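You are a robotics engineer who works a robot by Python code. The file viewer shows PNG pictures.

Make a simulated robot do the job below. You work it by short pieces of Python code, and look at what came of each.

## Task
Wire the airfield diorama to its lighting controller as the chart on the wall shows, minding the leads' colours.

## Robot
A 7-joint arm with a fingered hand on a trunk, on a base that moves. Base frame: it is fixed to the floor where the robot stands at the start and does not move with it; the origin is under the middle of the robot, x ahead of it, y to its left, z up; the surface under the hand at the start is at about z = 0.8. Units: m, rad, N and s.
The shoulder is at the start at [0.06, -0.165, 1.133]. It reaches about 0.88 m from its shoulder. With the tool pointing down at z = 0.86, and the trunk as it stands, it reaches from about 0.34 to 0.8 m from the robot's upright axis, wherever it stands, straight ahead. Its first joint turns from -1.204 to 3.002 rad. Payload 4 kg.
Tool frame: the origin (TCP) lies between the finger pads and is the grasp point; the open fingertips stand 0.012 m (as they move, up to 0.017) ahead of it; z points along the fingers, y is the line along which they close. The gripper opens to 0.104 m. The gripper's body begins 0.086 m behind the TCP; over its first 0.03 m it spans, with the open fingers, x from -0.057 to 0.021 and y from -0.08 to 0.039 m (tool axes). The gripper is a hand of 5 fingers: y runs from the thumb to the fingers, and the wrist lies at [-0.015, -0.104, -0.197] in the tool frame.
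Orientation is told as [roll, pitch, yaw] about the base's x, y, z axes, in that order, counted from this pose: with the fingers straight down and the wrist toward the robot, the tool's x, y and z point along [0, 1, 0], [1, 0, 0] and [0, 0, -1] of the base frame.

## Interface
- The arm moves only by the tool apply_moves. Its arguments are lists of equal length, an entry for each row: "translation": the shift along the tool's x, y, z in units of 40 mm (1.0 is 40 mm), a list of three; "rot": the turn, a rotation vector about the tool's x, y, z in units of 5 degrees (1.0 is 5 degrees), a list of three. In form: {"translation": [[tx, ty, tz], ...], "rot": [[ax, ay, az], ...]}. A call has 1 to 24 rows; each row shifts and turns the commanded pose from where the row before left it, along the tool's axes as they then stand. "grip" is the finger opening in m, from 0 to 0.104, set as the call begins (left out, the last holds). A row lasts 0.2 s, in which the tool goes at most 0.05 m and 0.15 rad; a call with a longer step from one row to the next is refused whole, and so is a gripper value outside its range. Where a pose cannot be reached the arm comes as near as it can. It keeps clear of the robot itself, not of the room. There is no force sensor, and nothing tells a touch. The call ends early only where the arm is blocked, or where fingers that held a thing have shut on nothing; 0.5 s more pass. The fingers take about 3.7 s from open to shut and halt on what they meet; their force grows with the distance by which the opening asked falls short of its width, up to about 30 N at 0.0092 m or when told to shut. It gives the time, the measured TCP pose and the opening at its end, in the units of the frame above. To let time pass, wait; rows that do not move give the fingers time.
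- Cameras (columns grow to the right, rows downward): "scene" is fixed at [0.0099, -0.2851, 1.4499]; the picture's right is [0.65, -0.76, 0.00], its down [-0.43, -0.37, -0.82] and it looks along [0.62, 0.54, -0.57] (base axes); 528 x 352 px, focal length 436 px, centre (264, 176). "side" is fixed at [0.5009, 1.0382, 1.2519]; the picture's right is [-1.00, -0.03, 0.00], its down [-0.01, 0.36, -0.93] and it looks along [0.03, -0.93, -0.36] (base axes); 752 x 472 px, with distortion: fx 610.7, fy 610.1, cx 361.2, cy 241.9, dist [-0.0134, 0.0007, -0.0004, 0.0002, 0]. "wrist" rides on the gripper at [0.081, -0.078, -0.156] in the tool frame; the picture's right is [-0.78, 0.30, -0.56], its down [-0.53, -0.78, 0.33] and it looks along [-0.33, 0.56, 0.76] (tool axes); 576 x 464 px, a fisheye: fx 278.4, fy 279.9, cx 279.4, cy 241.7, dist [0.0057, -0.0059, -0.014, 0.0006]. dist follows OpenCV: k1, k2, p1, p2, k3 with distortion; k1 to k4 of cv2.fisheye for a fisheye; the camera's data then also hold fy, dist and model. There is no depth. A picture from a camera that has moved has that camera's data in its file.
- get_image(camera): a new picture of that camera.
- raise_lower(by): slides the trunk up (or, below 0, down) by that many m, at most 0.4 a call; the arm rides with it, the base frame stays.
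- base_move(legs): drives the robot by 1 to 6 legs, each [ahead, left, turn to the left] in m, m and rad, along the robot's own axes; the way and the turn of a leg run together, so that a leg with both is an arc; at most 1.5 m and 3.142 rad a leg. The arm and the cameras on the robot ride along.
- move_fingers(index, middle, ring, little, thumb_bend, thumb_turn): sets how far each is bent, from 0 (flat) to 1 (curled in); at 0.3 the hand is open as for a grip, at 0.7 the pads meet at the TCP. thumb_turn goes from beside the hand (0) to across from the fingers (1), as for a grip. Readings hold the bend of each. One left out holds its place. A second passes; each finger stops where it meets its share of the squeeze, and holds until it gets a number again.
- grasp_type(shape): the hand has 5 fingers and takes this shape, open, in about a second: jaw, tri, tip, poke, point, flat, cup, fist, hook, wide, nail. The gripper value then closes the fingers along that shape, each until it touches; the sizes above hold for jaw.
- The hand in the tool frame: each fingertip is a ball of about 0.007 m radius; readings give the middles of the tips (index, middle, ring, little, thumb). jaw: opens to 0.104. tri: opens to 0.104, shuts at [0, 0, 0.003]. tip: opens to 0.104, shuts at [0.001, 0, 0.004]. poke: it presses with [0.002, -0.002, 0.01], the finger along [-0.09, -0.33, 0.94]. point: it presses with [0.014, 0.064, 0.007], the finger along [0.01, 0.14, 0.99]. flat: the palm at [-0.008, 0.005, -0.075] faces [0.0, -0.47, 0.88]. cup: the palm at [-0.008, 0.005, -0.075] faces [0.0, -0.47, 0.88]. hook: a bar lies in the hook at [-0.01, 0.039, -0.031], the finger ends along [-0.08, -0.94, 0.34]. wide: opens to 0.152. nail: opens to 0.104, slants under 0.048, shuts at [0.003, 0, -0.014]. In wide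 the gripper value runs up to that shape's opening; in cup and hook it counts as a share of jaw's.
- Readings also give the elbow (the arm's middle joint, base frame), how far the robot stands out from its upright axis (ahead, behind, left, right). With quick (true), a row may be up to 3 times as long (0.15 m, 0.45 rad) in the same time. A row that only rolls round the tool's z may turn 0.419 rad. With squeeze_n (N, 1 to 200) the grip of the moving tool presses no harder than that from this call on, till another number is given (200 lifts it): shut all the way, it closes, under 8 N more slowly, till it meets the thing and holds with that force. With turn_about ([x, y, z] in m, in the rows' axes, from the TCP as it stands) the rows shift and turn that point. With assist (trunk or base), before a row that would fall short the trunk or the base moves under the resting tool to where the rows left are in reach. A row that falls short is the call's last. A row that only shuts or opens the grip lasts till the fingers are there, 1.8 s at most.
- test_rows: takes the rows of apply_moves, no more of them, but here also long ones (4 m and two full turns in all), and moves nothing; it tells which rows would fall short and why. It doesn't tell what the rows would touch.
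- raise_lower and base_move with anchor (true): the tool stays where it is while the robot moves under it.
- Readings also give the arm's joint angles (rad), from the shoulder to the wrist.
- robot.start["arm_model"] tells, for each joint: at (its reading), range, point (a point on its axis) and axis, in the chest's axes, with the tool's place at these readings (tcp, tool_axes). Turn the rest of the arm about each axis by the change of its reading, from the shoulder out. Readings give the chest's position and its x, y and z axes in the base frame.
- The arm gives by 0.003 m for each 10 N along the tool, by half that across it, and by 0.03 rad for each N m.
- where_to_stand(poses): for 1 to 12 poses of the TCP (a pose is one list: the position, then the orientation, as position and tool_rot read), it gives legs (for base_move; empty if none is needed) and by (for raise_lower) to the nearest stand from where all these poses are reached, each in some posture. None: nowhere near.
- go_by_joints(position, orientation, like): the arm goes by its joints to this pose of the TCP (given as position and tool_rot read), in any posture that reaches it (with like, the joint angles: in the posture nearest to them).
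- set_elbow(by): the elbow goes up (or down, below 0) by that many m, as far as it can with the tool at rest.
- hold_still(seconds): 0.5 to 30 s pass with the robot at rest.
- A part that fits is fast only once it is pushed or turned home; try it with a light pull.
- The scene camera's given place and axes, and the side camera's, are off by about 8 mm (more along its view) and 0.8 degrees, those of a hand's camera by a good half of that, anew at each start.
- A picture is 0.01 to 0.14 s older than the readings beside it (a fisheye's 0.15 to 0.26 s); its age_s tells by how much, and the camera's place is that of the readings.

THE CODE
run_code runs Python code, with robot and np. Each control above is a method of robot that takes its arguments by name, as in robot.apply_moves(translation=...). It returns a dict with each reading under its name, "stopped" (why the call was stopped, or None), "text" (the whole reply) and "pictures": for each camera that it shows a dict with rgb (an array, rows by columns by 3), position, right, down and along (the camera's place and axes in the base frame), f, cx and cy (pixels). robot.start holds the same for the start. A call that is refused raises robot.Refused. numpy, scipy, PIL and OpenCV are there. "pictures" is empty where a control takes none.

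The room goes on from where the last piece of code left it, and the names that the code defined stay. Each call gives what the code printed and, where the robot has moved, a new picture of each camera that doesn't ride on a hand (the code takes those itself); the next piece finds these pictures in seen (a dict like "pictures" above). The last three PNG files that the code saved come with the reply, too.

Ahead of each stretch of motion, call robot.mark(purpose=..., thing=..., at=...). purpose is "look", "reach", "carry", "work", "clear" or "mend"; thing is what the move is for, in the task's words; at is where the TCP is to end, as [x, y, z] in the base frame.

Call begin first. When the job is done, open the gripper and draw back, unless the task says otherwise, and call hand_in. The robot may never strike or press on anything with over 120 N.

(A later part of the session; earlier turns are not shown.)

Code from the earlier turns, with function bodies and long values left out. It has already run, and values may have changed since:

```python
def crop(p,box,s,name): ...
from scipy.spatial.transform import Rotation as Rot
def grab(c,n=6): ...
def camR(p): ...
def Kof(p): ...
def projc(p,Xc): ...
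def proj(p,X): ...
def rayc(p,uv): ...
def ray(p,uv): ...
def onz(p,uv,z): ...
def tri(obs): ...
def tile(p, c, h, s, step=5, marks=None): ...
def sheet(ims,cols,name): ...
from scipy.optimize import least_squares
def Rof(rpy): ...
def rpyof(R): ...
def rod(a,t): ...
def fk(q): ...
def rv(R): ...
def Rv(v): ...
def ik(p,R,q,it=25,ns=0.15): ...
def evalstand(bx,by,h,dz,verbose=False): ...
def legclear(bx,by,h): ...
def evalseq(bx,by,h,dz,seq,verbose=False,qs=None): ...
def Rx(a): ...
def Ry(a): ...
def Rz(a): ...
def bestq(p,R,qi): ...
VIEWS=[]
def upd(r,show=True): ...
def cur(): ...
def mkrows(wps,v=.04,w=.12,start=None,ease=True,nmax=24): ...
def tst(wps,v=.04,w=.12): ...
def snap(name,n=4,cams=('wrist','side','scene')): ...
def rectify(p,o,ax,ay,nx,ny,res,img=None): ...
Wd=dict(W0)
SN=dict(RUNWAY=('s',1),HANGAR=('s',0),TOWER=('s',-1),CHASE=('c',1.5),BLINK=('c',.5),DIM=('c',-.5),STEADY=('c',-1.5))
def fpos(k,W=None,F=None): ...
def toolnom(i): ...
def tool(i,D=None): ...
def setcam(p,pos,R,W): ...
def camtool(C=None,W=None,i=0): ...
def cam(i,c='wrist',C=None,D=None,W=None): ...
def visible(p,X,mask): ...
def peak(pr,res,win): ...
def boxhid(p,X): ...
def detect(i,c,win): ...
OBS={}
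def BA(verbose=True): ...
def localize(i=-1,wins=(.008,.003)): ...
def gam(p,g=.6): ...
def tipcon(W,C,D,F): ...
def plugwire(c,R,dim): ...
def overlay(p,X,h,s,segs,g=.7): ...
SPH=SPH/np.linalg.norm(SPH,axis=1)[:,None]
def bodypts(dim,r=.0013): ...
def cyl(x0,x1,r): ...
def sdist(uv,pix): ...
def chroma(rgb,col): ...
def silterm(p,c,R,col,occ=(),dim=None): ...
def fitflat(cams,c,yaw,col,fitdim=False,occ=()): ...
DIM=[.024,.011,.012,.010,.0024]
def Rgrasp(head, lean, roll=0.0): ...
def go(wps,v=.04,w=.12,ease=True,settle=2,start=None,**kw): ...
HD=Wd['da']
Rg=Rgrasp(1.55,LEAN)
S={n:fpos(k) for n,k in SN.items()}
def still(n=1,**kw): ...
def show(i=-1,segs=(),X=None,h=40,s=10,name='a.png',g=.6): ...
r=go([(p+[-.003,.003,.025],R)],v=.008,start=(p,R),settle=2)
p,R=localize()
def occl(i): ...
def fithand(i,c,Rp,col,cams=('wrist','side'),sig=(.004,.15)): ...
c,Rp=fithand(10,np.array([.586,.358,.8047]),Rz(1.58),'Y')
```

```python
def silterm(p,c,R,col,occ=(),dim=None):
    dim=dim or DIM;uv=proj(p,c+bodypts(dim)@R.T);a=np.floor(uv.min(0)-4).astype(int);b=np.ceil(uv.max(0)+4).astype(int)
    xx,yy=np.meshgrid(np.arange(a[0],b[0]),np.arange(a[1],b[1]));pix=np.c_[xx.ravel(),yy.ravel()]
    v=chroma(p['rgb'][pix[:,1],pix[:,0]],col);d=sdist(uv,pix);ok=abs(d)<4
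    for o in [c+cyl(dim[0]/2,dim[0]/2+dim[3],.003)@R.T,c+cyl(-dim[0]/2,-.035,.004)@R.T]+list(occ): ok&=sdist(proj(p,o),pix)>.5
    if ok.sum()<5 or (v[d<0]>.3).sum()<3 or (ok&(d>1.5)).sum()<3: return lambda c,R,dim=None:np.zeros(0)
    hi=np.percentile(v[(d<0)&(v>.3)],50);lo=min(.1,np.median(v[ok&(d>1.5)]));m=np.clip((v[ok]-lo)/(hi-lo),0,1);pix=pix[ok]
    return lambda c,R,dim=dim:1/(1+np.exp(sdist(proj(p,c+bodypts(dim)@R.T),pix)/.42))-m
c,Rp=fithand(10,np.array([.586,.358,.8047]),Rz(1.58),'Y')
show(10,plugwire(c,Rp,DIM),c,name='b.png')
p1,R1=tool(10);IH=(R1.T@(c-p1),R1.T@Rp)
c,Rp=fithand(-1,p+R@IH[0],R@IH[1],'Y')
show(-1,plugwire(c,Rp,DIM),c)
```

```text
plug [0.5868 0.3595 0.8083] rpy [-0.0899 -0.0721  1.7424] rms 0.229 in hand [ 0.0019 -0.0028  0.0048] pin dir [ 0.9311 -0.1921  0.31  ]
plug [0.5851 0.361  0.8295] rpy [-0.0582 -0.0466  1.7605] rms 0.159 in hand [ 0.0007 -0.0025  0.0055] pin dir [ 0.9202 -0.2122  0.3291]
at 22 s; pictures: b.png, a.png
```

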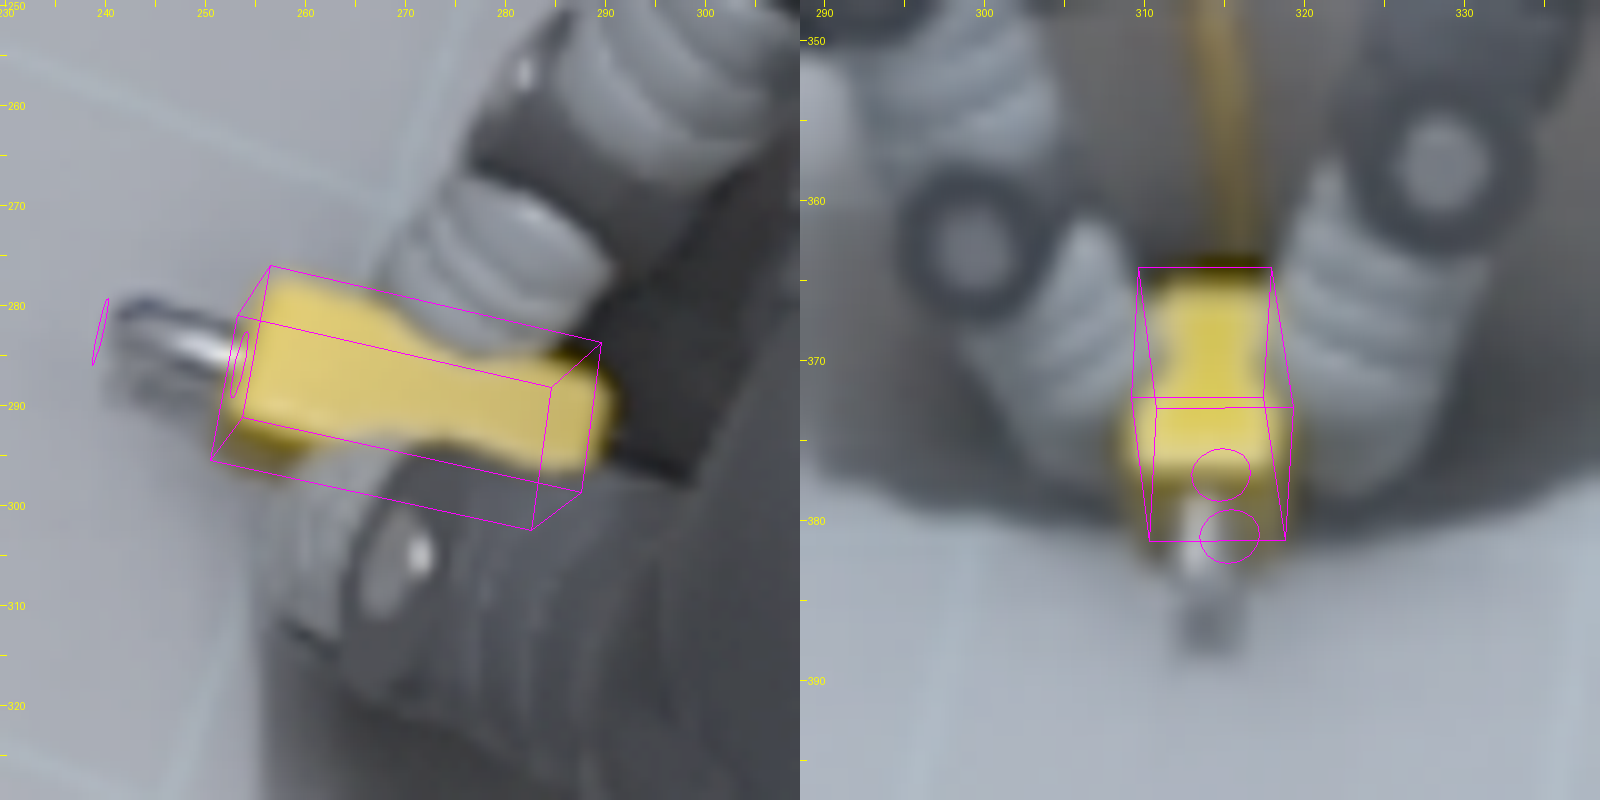

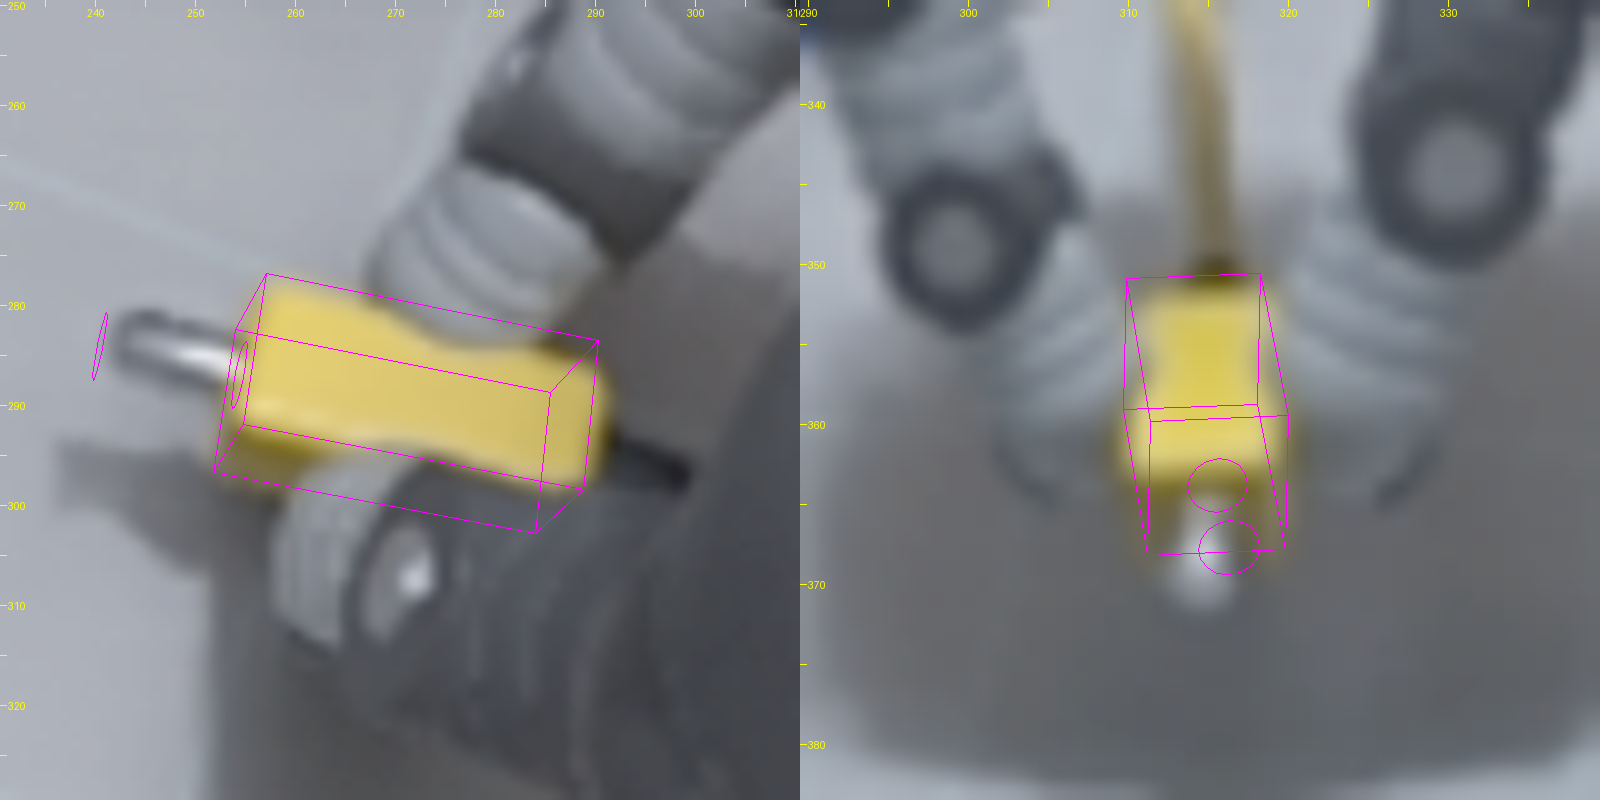

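```python
X,e=tri([(cam(-1),(241.8,283.3)),(cam(-1,'side'),(314.6,369.4))]);print(X,e,R.T@(X-p))
X0,e=tri([(cam(10),(241,282)),(cam(10,'side'),(313.6,383.5))]);print(X0,e)
B=onz(cam(-1),(299,297),X[2]);a=(X-B)/np.linalg.norm(X-B);print(B,np.linalg.norm(X-B),np.arctan2(a[1],a[0]))
TIP=R.T@(X-p);RH=R.T@Rz(np.arctan2(a[1],a[0]))   # pin tip and plug frame in the hand
def pose(tip,head=None,pitch=0.,roll=0.):
    Rt=Rz(HD if head is None else head)@Ry(pitch)@Rx(roll)@RH.T;return np.array(tip)-Rt@TIP,Rt
AXS=Rz(HD)[:,0];ROLL=.12
W=[pose([.562,.42,.862],1.15,0,.03),pose([.555,.49,.862],.45,0,.08),pose([.595,.511,.85],.03,0,ROLL),pose(S['RUNWAY']-.02*AXS,None,0,ROLL)]
tst(W,v=.03,w=.12)
```

```text
[0.5832 0.3821 0.8277] [array([ 0.1, -0.1]), array([0.1, 0. ])] [ 0.0195 -0.0049  0.0151]
[0.5856 0.3806 0.8058] [array([-0.1,  0.1]), array([-0.1, -0. ])]
[0.5884 0.34   0.8277] 0.0424002756713234 1.693224613866702
17 every row is in reach
fingertips at the last pose, as now bent (base frame): [[0.626, 0.5, 0.847], [0.594, 0.507, 0.903], [0.577, 0.512, 0.904], [0.565, 0.515, 0.904], [0.628, 0.52, 0.85]]
at 22 s; pictures: scene, side
```

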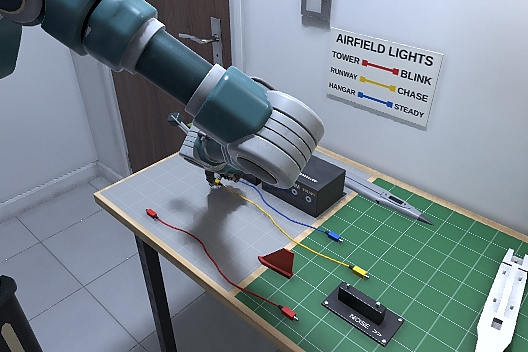

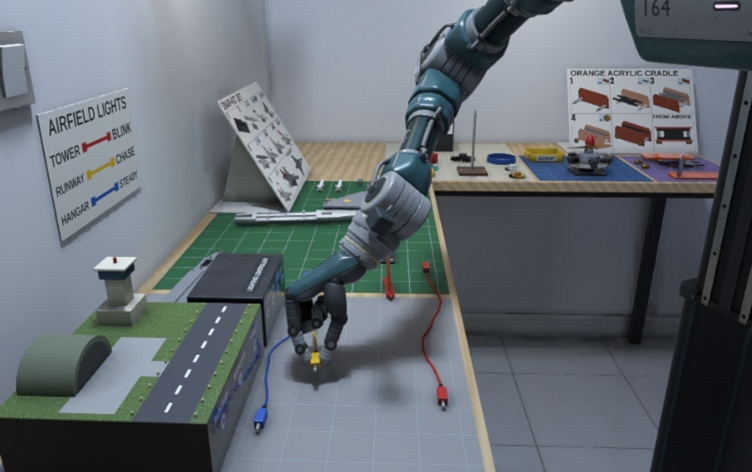

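```python
r=go(W,v=.03,w=.12,start=(p,R),settle=3);print(r['fingertips'])
V=snap('preRUN',6);p,R=localize()
def ring(X):
    t=np.linspace(0,2*np.pi,25);return [X+np.c_[0*t,rr*np.cos(t),rr*np.sin(t)] for rr in(.003,.0075)]
def handwire(p,R):
    Rp=R@RH;return plugwire(p+R@TIP-Rp[:,0]*(DIM[0]/2+DIM[3]),Rp,DIM)
print('tip',p+R@TIP,p+R@TIP-S['RUNWAY'])
show(-1,handwire(p,R)[-2:]+ring(S['RUNWAY']),p+R@TIP-.005*AXS,h=56,s=8)
crop(V['wrist'],(0,0,576,464),2,'b.png')
```

```text
stopped: None | t 26.4 pos [0.6247, 0.5067, 0.8516] rot [0.377, 0.117, -1.731] grip 0.0058 q [0.37, -0.023, -0.611, 1.311, -0.356, -1.974, 2.737]
[[0.0009, 0.0085, 0.0039], [-0.0096, -0.0023, -0.059], [-0.0252, -0.004, -0.0661], [-0.0368, -0.0052, -0.0711], [0.0034, -0.0132, 0.0038]]
view 12 n 21 med 0.12 bad 1 d [-0.9 -0.9  0.6  3.4 -0.  -1.8] tool [0.6238 0.5059 0.8513] [ 0.3764  0.12   -1.7334]
tip [0.6481 0.5076 0.845 ] [-0.0201 -0.0006  0.0012]
at 26 s; pictures: scene, side, a.png, b.png
```

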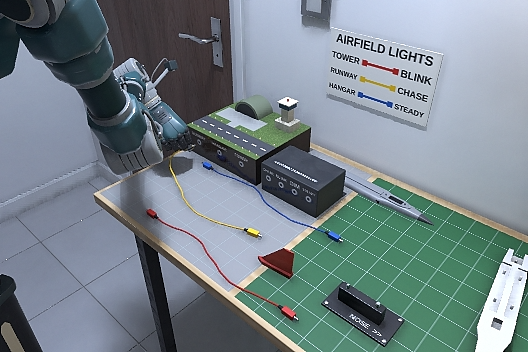

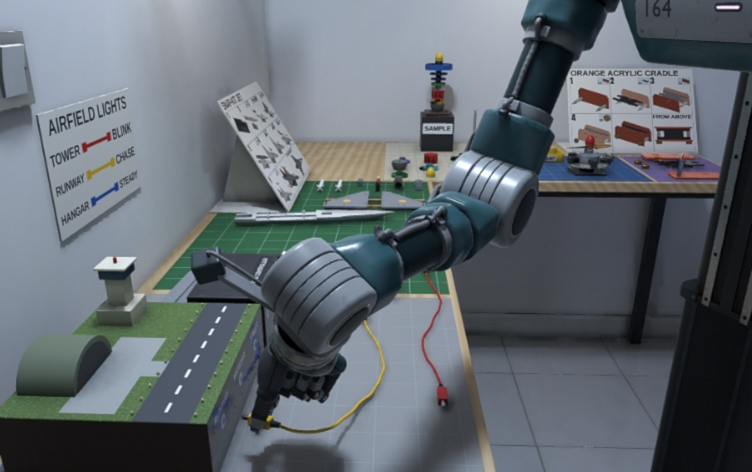

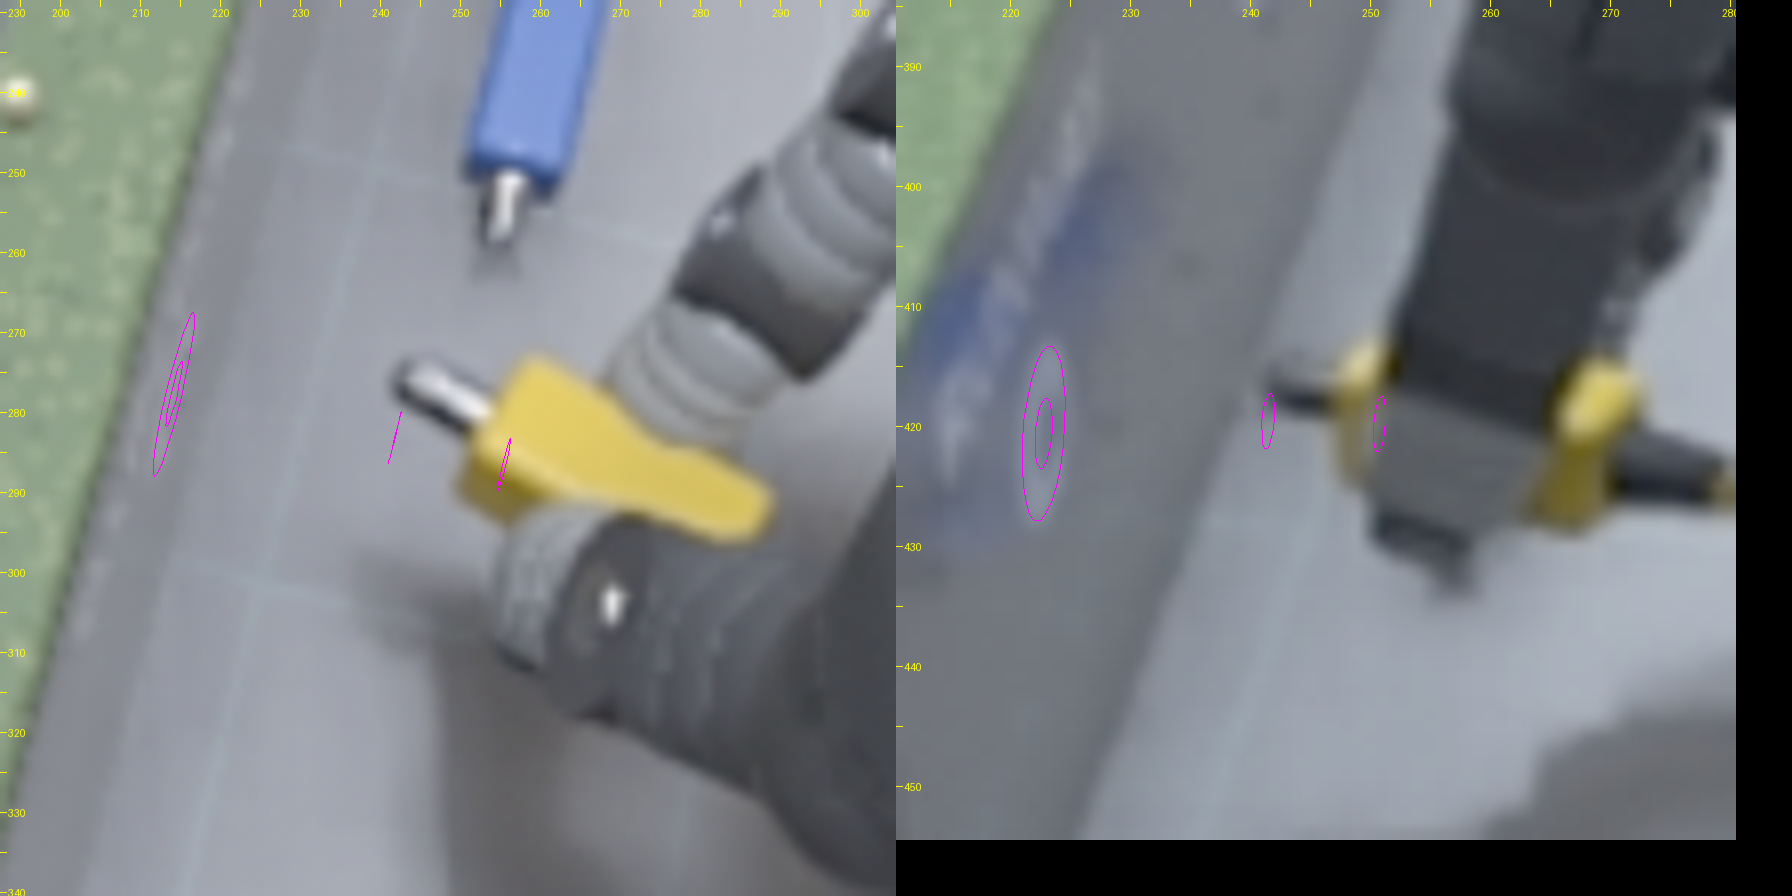

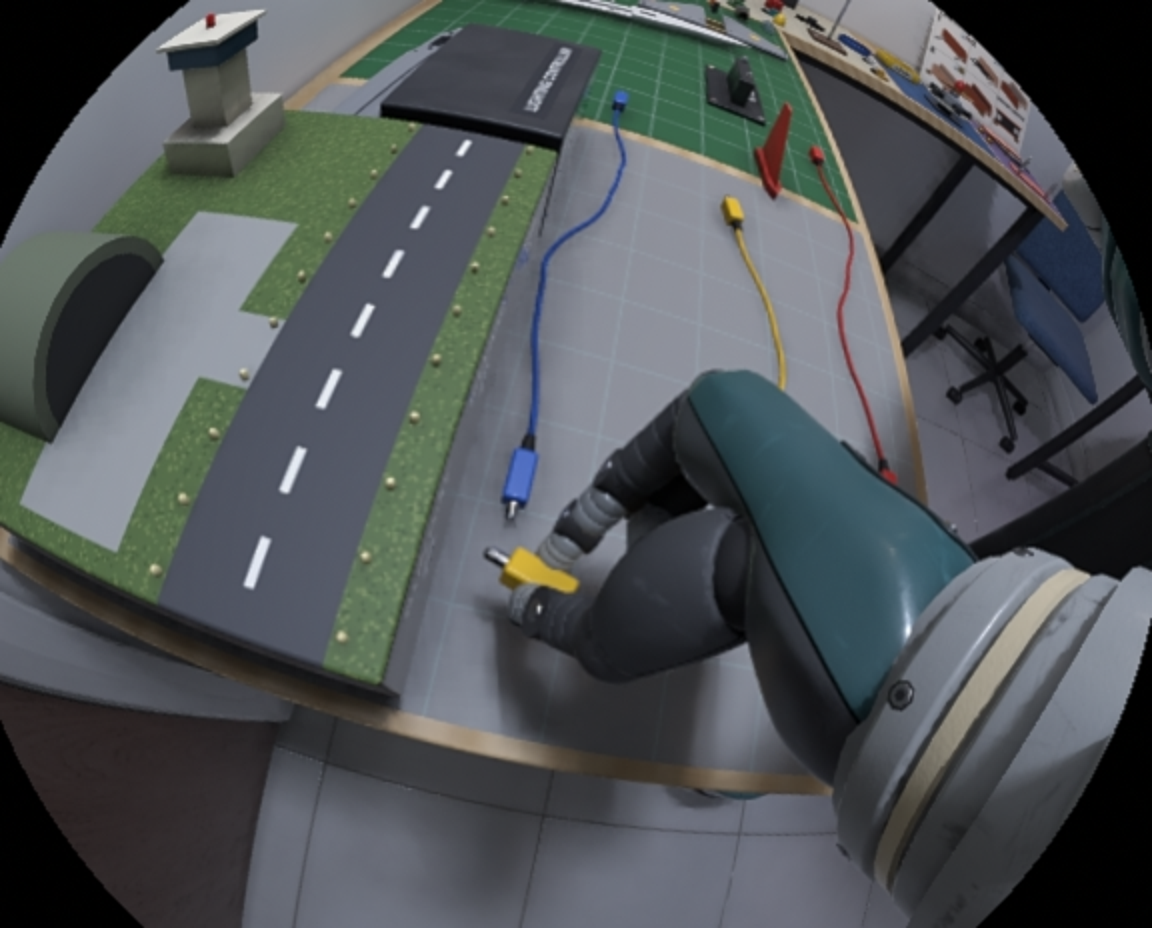

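```python
print(r['bend'],VIEWS[11]['r']['bend'],VIEWS[10]['r']['bend'])
OBS[12,'side']={};BA();S={n:fpos(k) for n,k in SN.items()};HD=Wd['da'];AXS=Rz(HD)[:,0];print(S)
p,R=tool(12)
sheet([tile(gam(cam(-1),.7),(265,285),28,16),tile(gam(cam(-1,'side'),.6),(260,421),22,20)],2,'a.png')
```

```text
[0.69, 1.0, 1.0, 1.0, 0.66, 1.0] [0.69, 1.0, 1.0, 1.0, 0.66, 1.0] [0.7, 0.97, 0.99, 1.0, 0.65, 1.0]
0 start scene 81 med 0.09 max 0.3 
0 start side 43 med 0.17 max 0.5 
0 start wrist 47 med 0.08 max 0.3 [-0.1  0.9  0.3 -0.1 -2.5  0.1]
1 raised wrist 47 med 0.07 max 0.3 [ 0.  -0.2  0.2 -1.7 -1.2 -0.3]
2 in wrist 41 med 0.11 max 0.4 [ 2.2 -1.6 -0.4 -0.2 -0.7 -1.9]
3 half wrist 45 med 0.08 max 0.3 [ 0.1  0.9 -1.  -1.3  0.2  0.1]
4 stand wrist 36 med 0.11 max 0.5 [ 0.6  0.9 -0.9 -1.7  1.   0.5]
5 preYL wrist 29 med 0.09 max 0.4 [-0.   0.4  5.4  0.2  1.9 -0.2]
7 preYL3 wrist 30 med 0.11 max 0.3 [ 0.6  0.1 -0.6  0.7  1.  -0.7]
8 overYL wrist 25 med 0.1 max 0.3 [-0.6 -0.2 -0.1  0.3 -0.1 -0.1]
9 atYL wrist 25 med 0.07 max 0.5 [-0.5 -0.7 -0.1 -0.8 -0.   0.6]
10 gripYL wrist 24 med 0.08 max 0.3 [-0.3  0.  -0.2  0.8  0.4  1.4]
11 liftYL wrist 25 med 0.08 max 0.5 [ 0.8  0.1  0.7  0.4 -0.2  0.6]
12 preRUN wrist 21 med 0.12 max 1.1 [-0.2 -0.1  0.1  0.9  0.9 -2.4]
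{'zt': (0.7987, 0.0006), 'gx': (0.5061, 0.0004), 'gy': (0.3674, 0.0004), 'gsx': (0.0501, 0.0001), 'gsy': (0.05, 0.0001), 'ga': (-0.02, 0.0012), 'hx': (0.4996, 0.0005), 'hy': (0.0474, 0.0005), 'hsx': (0.0501, 0.0001), 'hsy': (0.0501, 0.0001), 'ha': (-0.0193, 0.0012), 'hz': (-0.0, 0.0001), 'dx': (0.7135, 0.0004), 'dy': (0.4256, 0.0004), 'dz': (0.8786, 0.0006), 'ds': (0.0312, 0.0), 'da': (-0.0196, 0.0013), 'sx': (0.6674, 0.0004), 'sy': (0.4291, 0.0004), 'sz': (0.8436, 0.0006), 'ss': (0.0799, 0.0001), 'cx': (0.6631, 0.0004), 'cy': (0.1982, 0.0004), 'cz': (0.8434, 0.0006), 'cs': (0.0399, 0.0001), 'ca': (-0.018, 0.0021), 'pu': (0.4081, 0.1536), 'pv': (0.2975, 0.1619)}
{'scene': array([ 0.0075, -0.0092, -0.0045, -0.0027,  0.0006,  0.0052]), 'side': array([ 0.0026,  0.0062, -0.0003, -0.002 , -0.006 , -0.0062]), 'he': array([-0.0014, -0.0039, -0.0021,  0.0015, -0.0026,  0.0025])} [0.0004 0.0003 0.0005 0.001  0.0009 0.0014]
extra [-2.   0.6 -0.3 -0.2  2.7 -0.8  1.7  0.8  0.4  0.8 -0.8 -0.8]
{'RUNWAY': array([0.669 , 0.5091, 0.8436]), 'HANGAR': array([0.6674, 0.4291, 0.8436]), 'TOWER': array([0.6658, 0.3492, 0.8436]), 'CHASE': array([0.6642, 0.2581, 0.8434]), 'BLINK': array([0.6635, 0.2182, 0.8434]), 'DIM': array([0.6628, 0.1782, 0.8434]), 'STEADY': array([0.6621, 0.1383, 0.8434])}
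at 26 s; pictures: a.png
```

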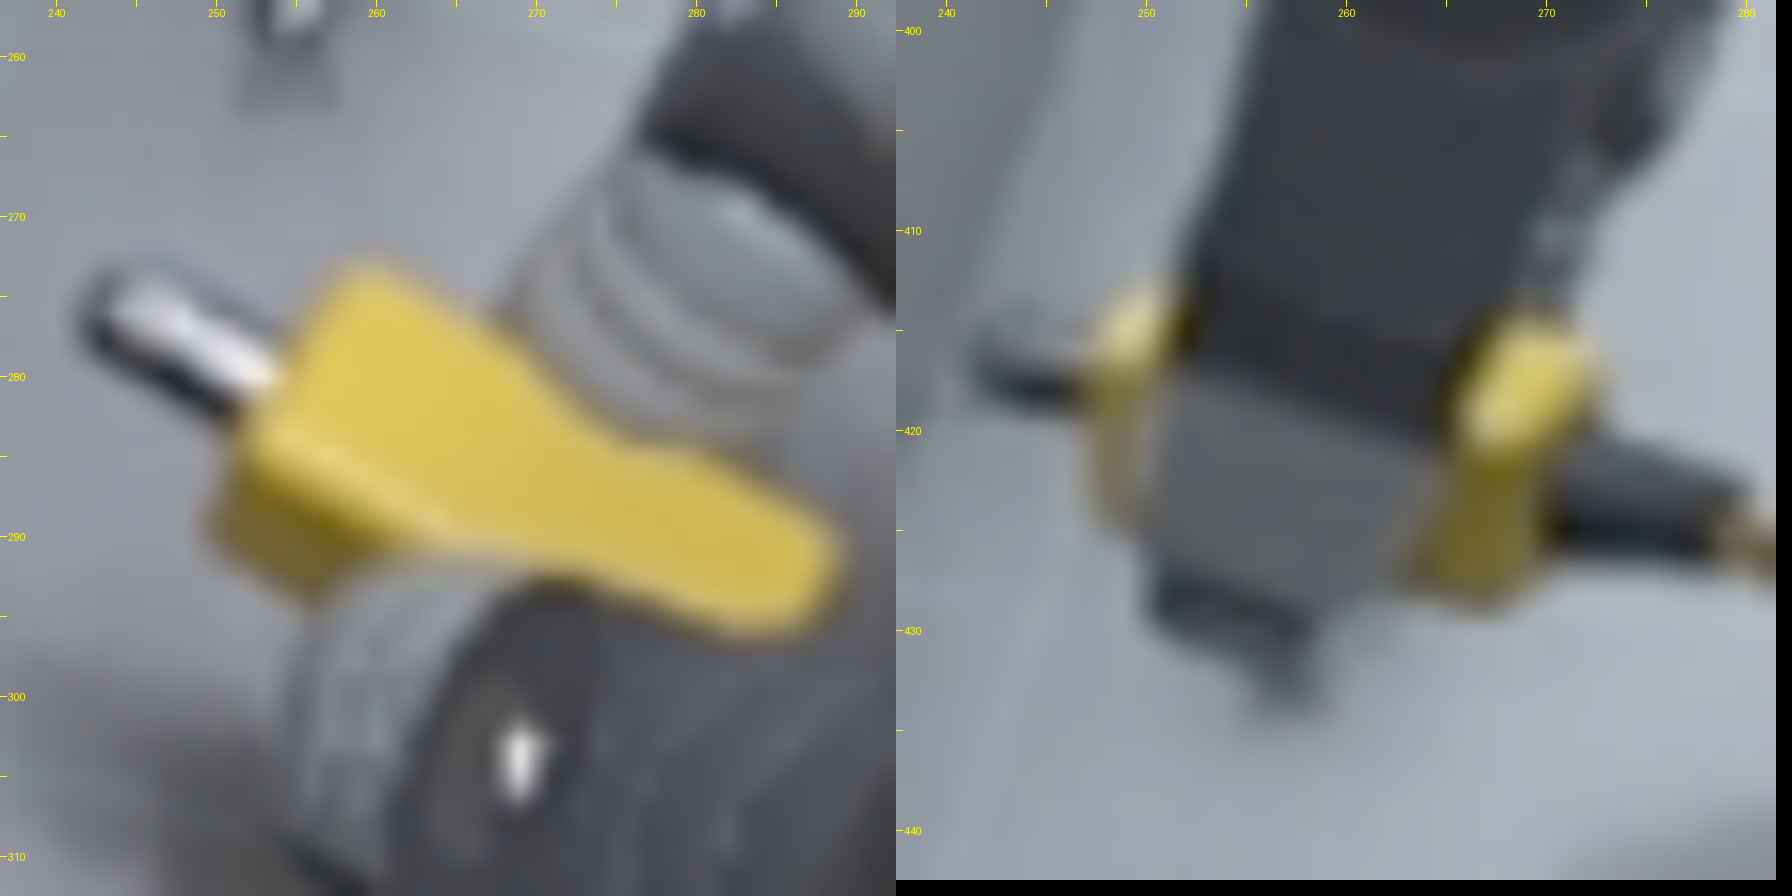

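```python
MP=dict(tip=(.0215,0,0),boot=(-.0212,0,0),fr=(.0115,-.005,.0053),rr=(-.0115,-.005,.0053),flb=(.0115,.005,-.0053),mid=(.0145,0,0))
def fitpts(i,wp,sp,target=None,scn={}):
    global TIP,RH
    i%=len(VIEWS);p,R=tool(i);Rp0=R@RH;c0=p+R@TIP-Rp0[:,0]*.0215
    def f(x):
        Rp=Rv(x[3:])@Rp0;c=c0+x[:3]
        return np.concatenate([proj(cam(i,k),c+Rp@MP[n])[0]-uv for k,o in(('wrist',wp),('side',sp),('scene',scn)) for n,uv in o.items()]+[x[3:]*1.5,x[:3]*30])
    s=least_squares(f,np.zeros(6),x_scale=np.repeat([.001,.05],3));Rp=Rv(s.x[3:])@Rp0;c=c0+s.x[:3];tip=c+Rp@MP['tip']
    TIP=R.T@(tip-p);RH=R.T@Rp;e=Rot.from_matrix(Rp).as_euler('xyz')
    print('res',s.fun[:-6].round(1),'\ntip',tip,'rpy',e,'TIP',TIP,'axis',RH[:,0])
    if target: print('tip - socket (along,left,up) mm',(Rz(HD).T@(tip-S[target])*1000).round(1))
    return tip,e
tip,e=fitpts(-1,dict(tip=(242.4,275.4),fr=(259,272.4),rr=(289.5,290),flb=(249,290)),dict(tip=(241.3,416.2),boot=(278.8,424.9)),'RUNWAY')
show(-1,handwire(p,R)+ring(S['RUNWAY']),tip-.005*AXS,h=56,s=8)
```

```text
res [ 0.1 -0.3  0.5  1.1 -1.7 -0.8  1.   0.4  0.5 -0.5 -0.6 -0.1] 
tip [0.6497 0.5028 0.8456] rpy [ 0.2006 -0.0496 -0.281 ] TIP [0.0218 0.0004 0.0142] axis [0.9457 0.1106 0.3056]
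tip - socket (along,left,up) mm [-19.1  -6.6   2. ]
at 26 s; pictures: a.png
```

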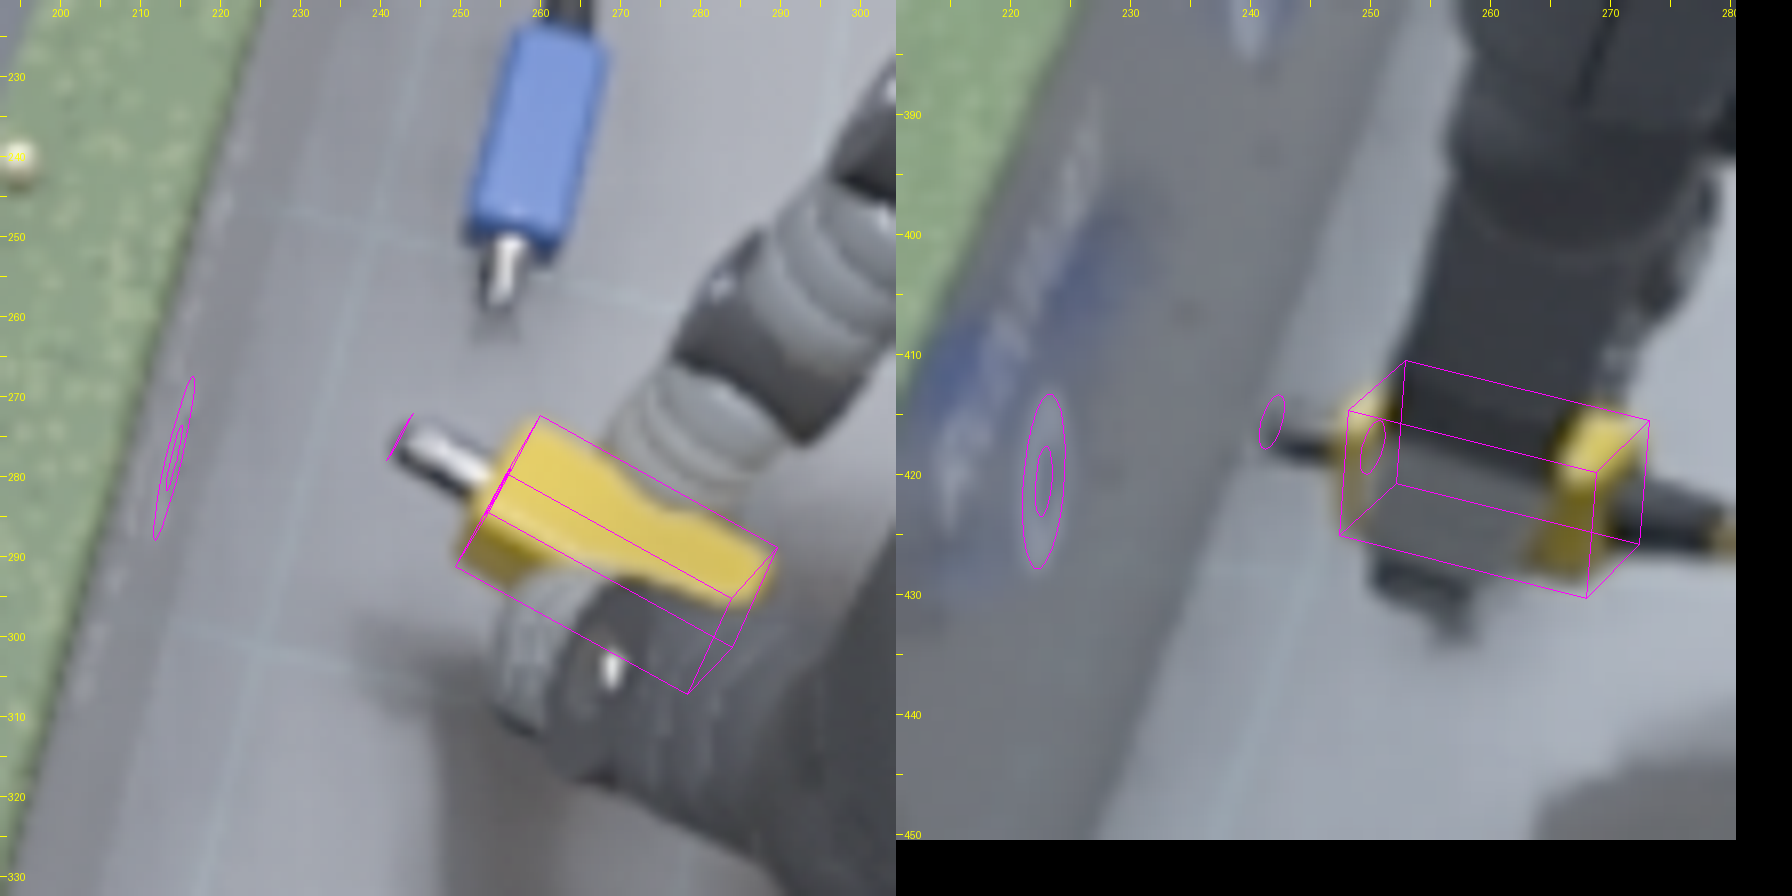

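```python
r=go([pose(S['RUNWAY']-.005*AXS,None,0,.18)],v=.008,w=.08,start=(p,R),settle=3);print(r['fingertips'])
V=snap('nearRUN',6);p,R=localize()
def rel(p,R,n): return (Rz(HD).T@(p+R@TIP-S[n])*1000).round(1)
print(rel(p,R,'RUNWAY'))
def showins(n,name='a.png'):
    p,R=tool(len(VIEWS)-1);X=p+R@TIP-.014*AXS;sg=handwire(p,R)[-1:]+ring(S[n])
    sheet([overlay(cam(-1),X,(37,26),12,sg,.7),overlay(cam(-1,'side'),X,(28,19),16,sg,.6),overlay(cam(-1),X,(37,26),12,[],.7),overlay(cam(-1,'side'),X,(28,19),16,[],.6)],2,name)
showins('RUNWAY')
```

```text
stopped: None | t 28.4 pos [0.6378, 0.5072, 0.8494] rot [0.322, 0.103, -1.481] grip 0.0047 q [0.375, 0.056, -0.661, 1.367, -0.304, -1.895, 2.515]
[[0.0013, 0.0072, 0.0038], [-0.0096, -0.0023, -0.059], [-0.0253, -0.0045, -0.0648], [-0.0368, -0.0052, -0.0711], [0.0005, -0.0142, 0.0029]]
view 13 n 18 med 0.06 bad 0 d [ 1.6  0.4 -0.6  1.1  1.3 -1.1] tool [0.6392 0.5074 0.8492] [ 0.322   0.1033 -1.4836]
[-4.7  0.7 -1. ]
at 28 s; pictures: scene, side, a.png
```

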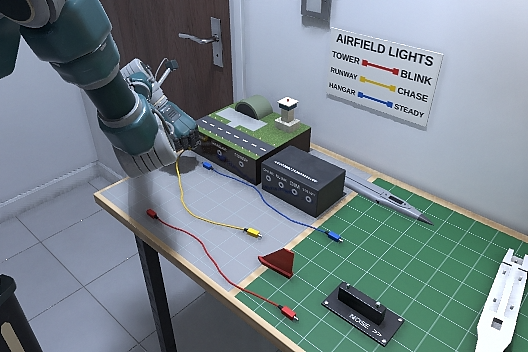

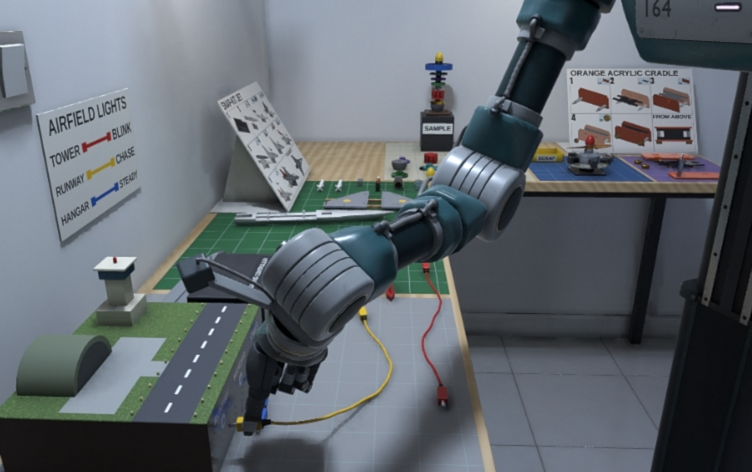

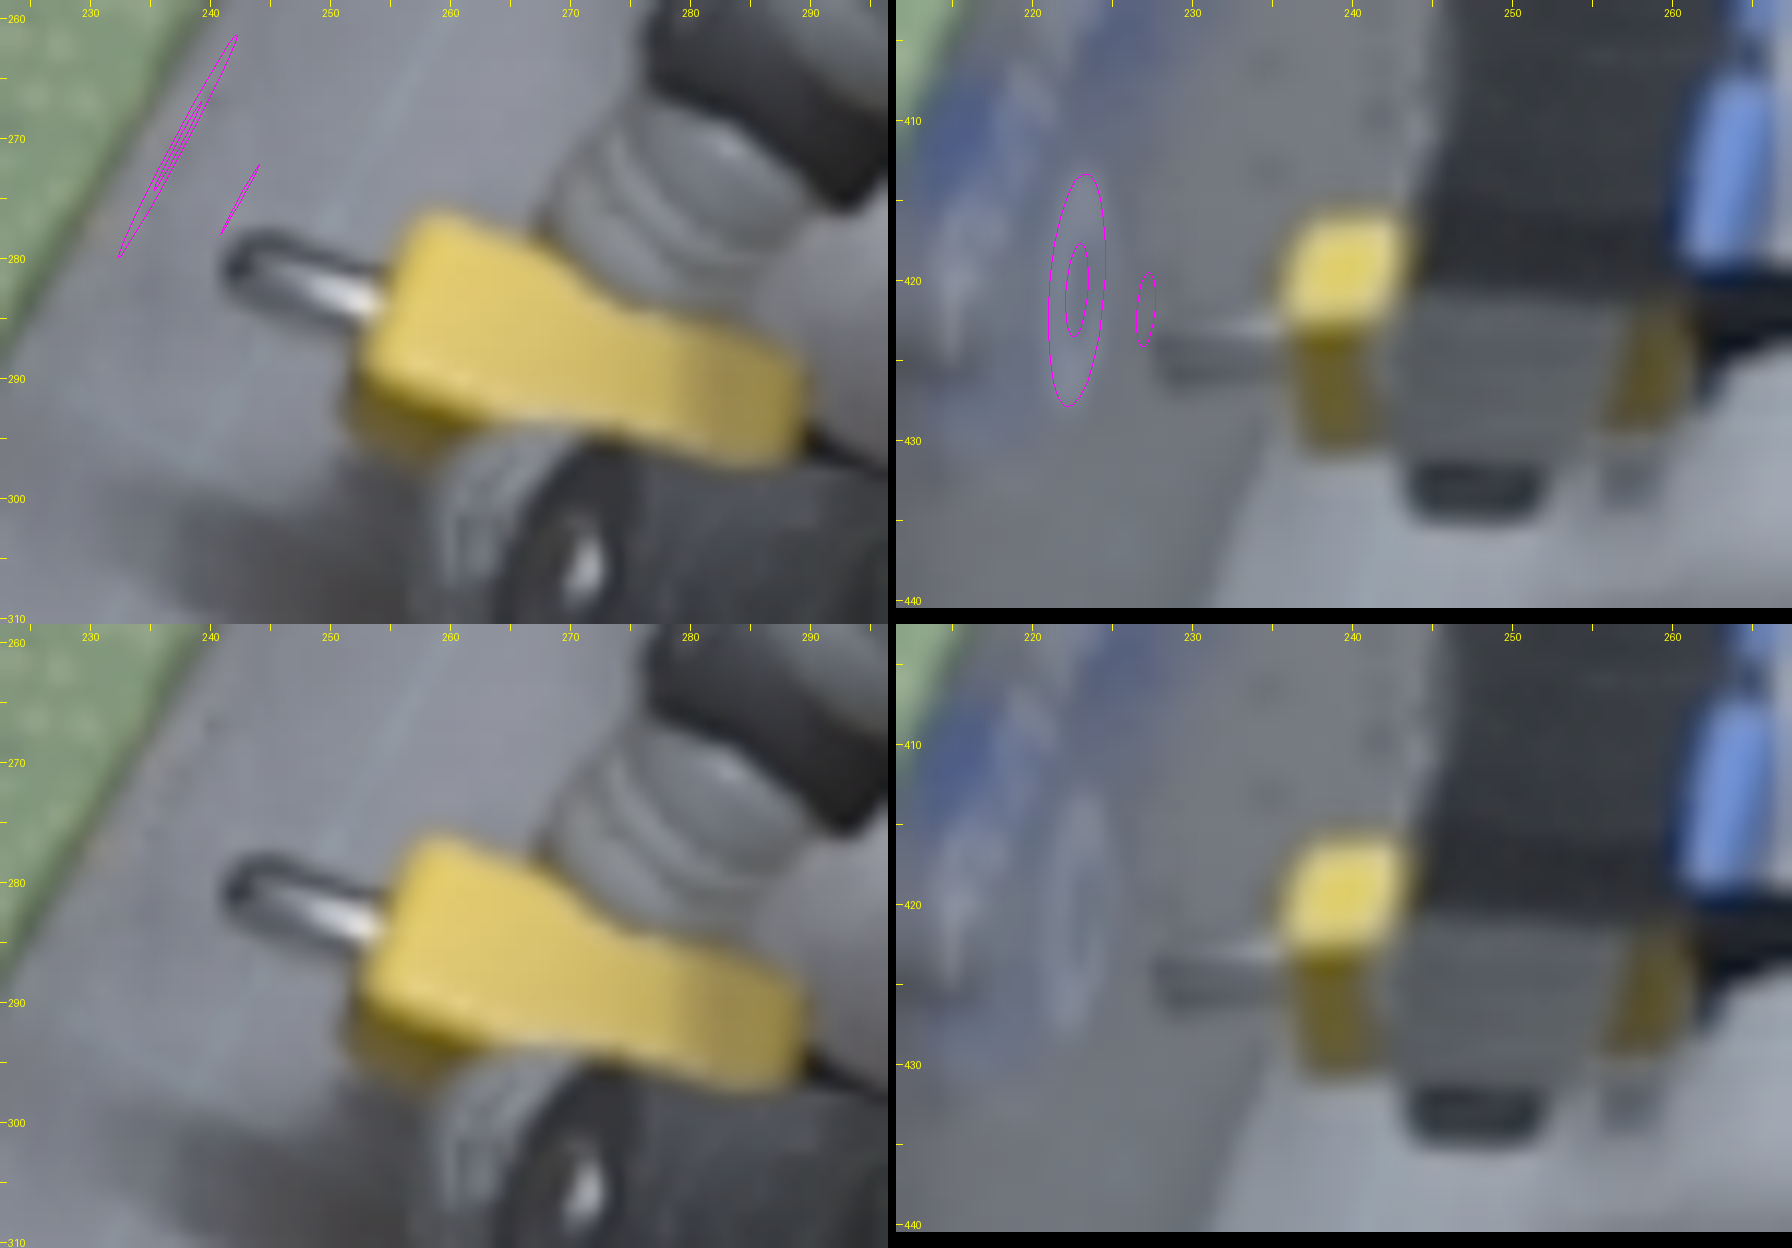

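```python
ims=[]
for k in range(4):
    r=upd(robot.hold_still(seconds=.5),False);print(r['t'],r['grip_width'],r['fingertips'][0],r['fingertips'][4])
    w=grab('wrist',1);ims.append(tile(gam(w,.7),(265,285),(32,25),10))
sheet(ims,2,'a.png')
```

```text
29.0 0.0047 [0.0013, 0.0072, 0.0038] [0.0005, -0.0142, 0.0029]
29.5 0.0047 [0.0013, 0.0072, 0.0038] [0.0005, -0.0142, 0.0029]
30.0 0.0047 [0.0013, 0.0072, 0.0038] [0.0005, -0.0142, 0.0029]
30.5 0.0046 [0.0013, 0.0072, 0.0038] [0.0005, -0.0142, 0.0029]
at 30 s; pictures: scene, side, a.png
```

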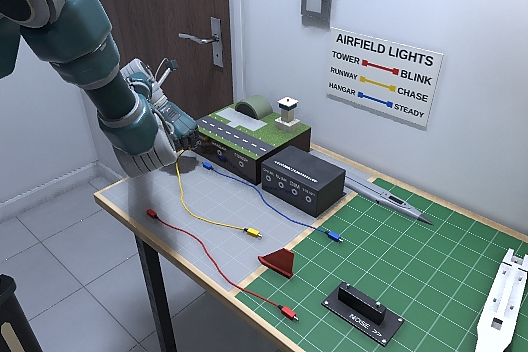

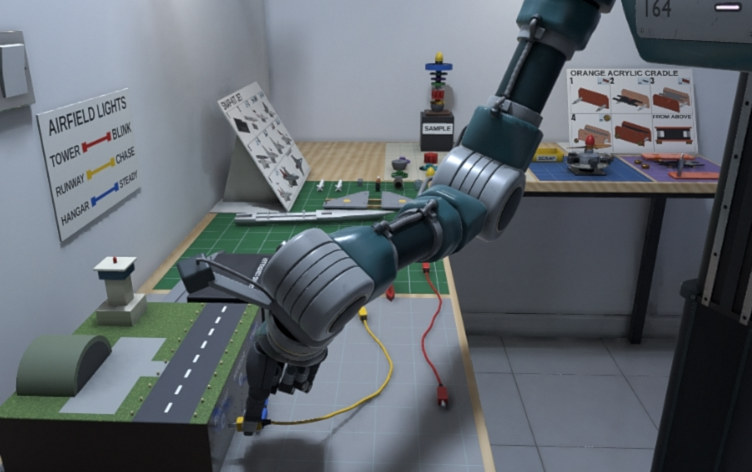

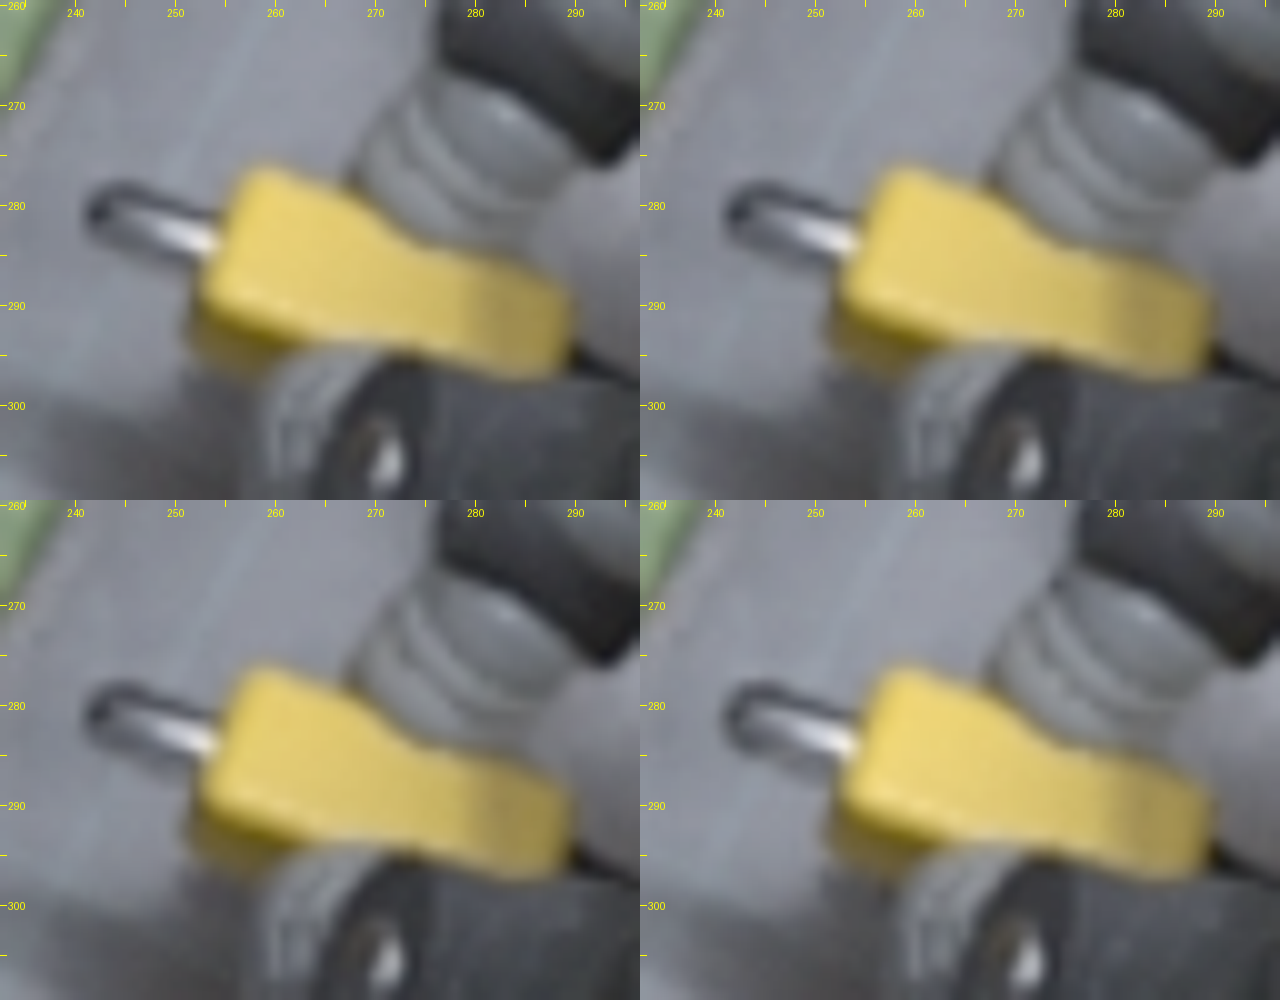

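```python
V=snap('nearRUN2',8);p,R=localize()
def showins(n,name='a.png'):
    p,R=tool(len(VIEWS)-1);X=p+R@TIP-.018*AXS;sg=handwire(p,R)+ring(S[n])
    sheet([overlay(cam(-1),X,(37,24),12,sg,.7),overlay(cam(-1,'side'),X,(28,18),16,sg,.6),overlay(cam(-1),X,(37,24),12,[],.7),overlay(cam(-1,'side'),X,(28,18),16,[],.6)],2,name)
tip,e=fitpts(-1,dict(tip=(241.5,280.8),fr=(257.8,275.8),rr=(289.5,288),flb=(250.5,294.5)),dict(tip=(227.8,424.4)),'RUNWAY')
showins('RUNWAY')
```

```text
view 14 n 18 med 0.09 bad 0 d [ 1.5  0.2 -0.9  1.1  1.  -1.4] tool [0.6391 0.5071 0.8488] [ 0.3223  0.1032 -1.4839]
res [-0.  -0.4  0.3  0.3 -0.8 -0.1  0.6  0.4 -0.2 -0.1] 
tip [0.663  0.5133 0.8422] rpy [0.2667 0.13   0.0776] TIP [ 0.0209 -0.0035  0.0143] axis [0.8999 0.0225 0.4354]
tip - socket (along,left,up) mm [-6.1  4.1 -1.3]
at 30 s; pictures: a.png
```

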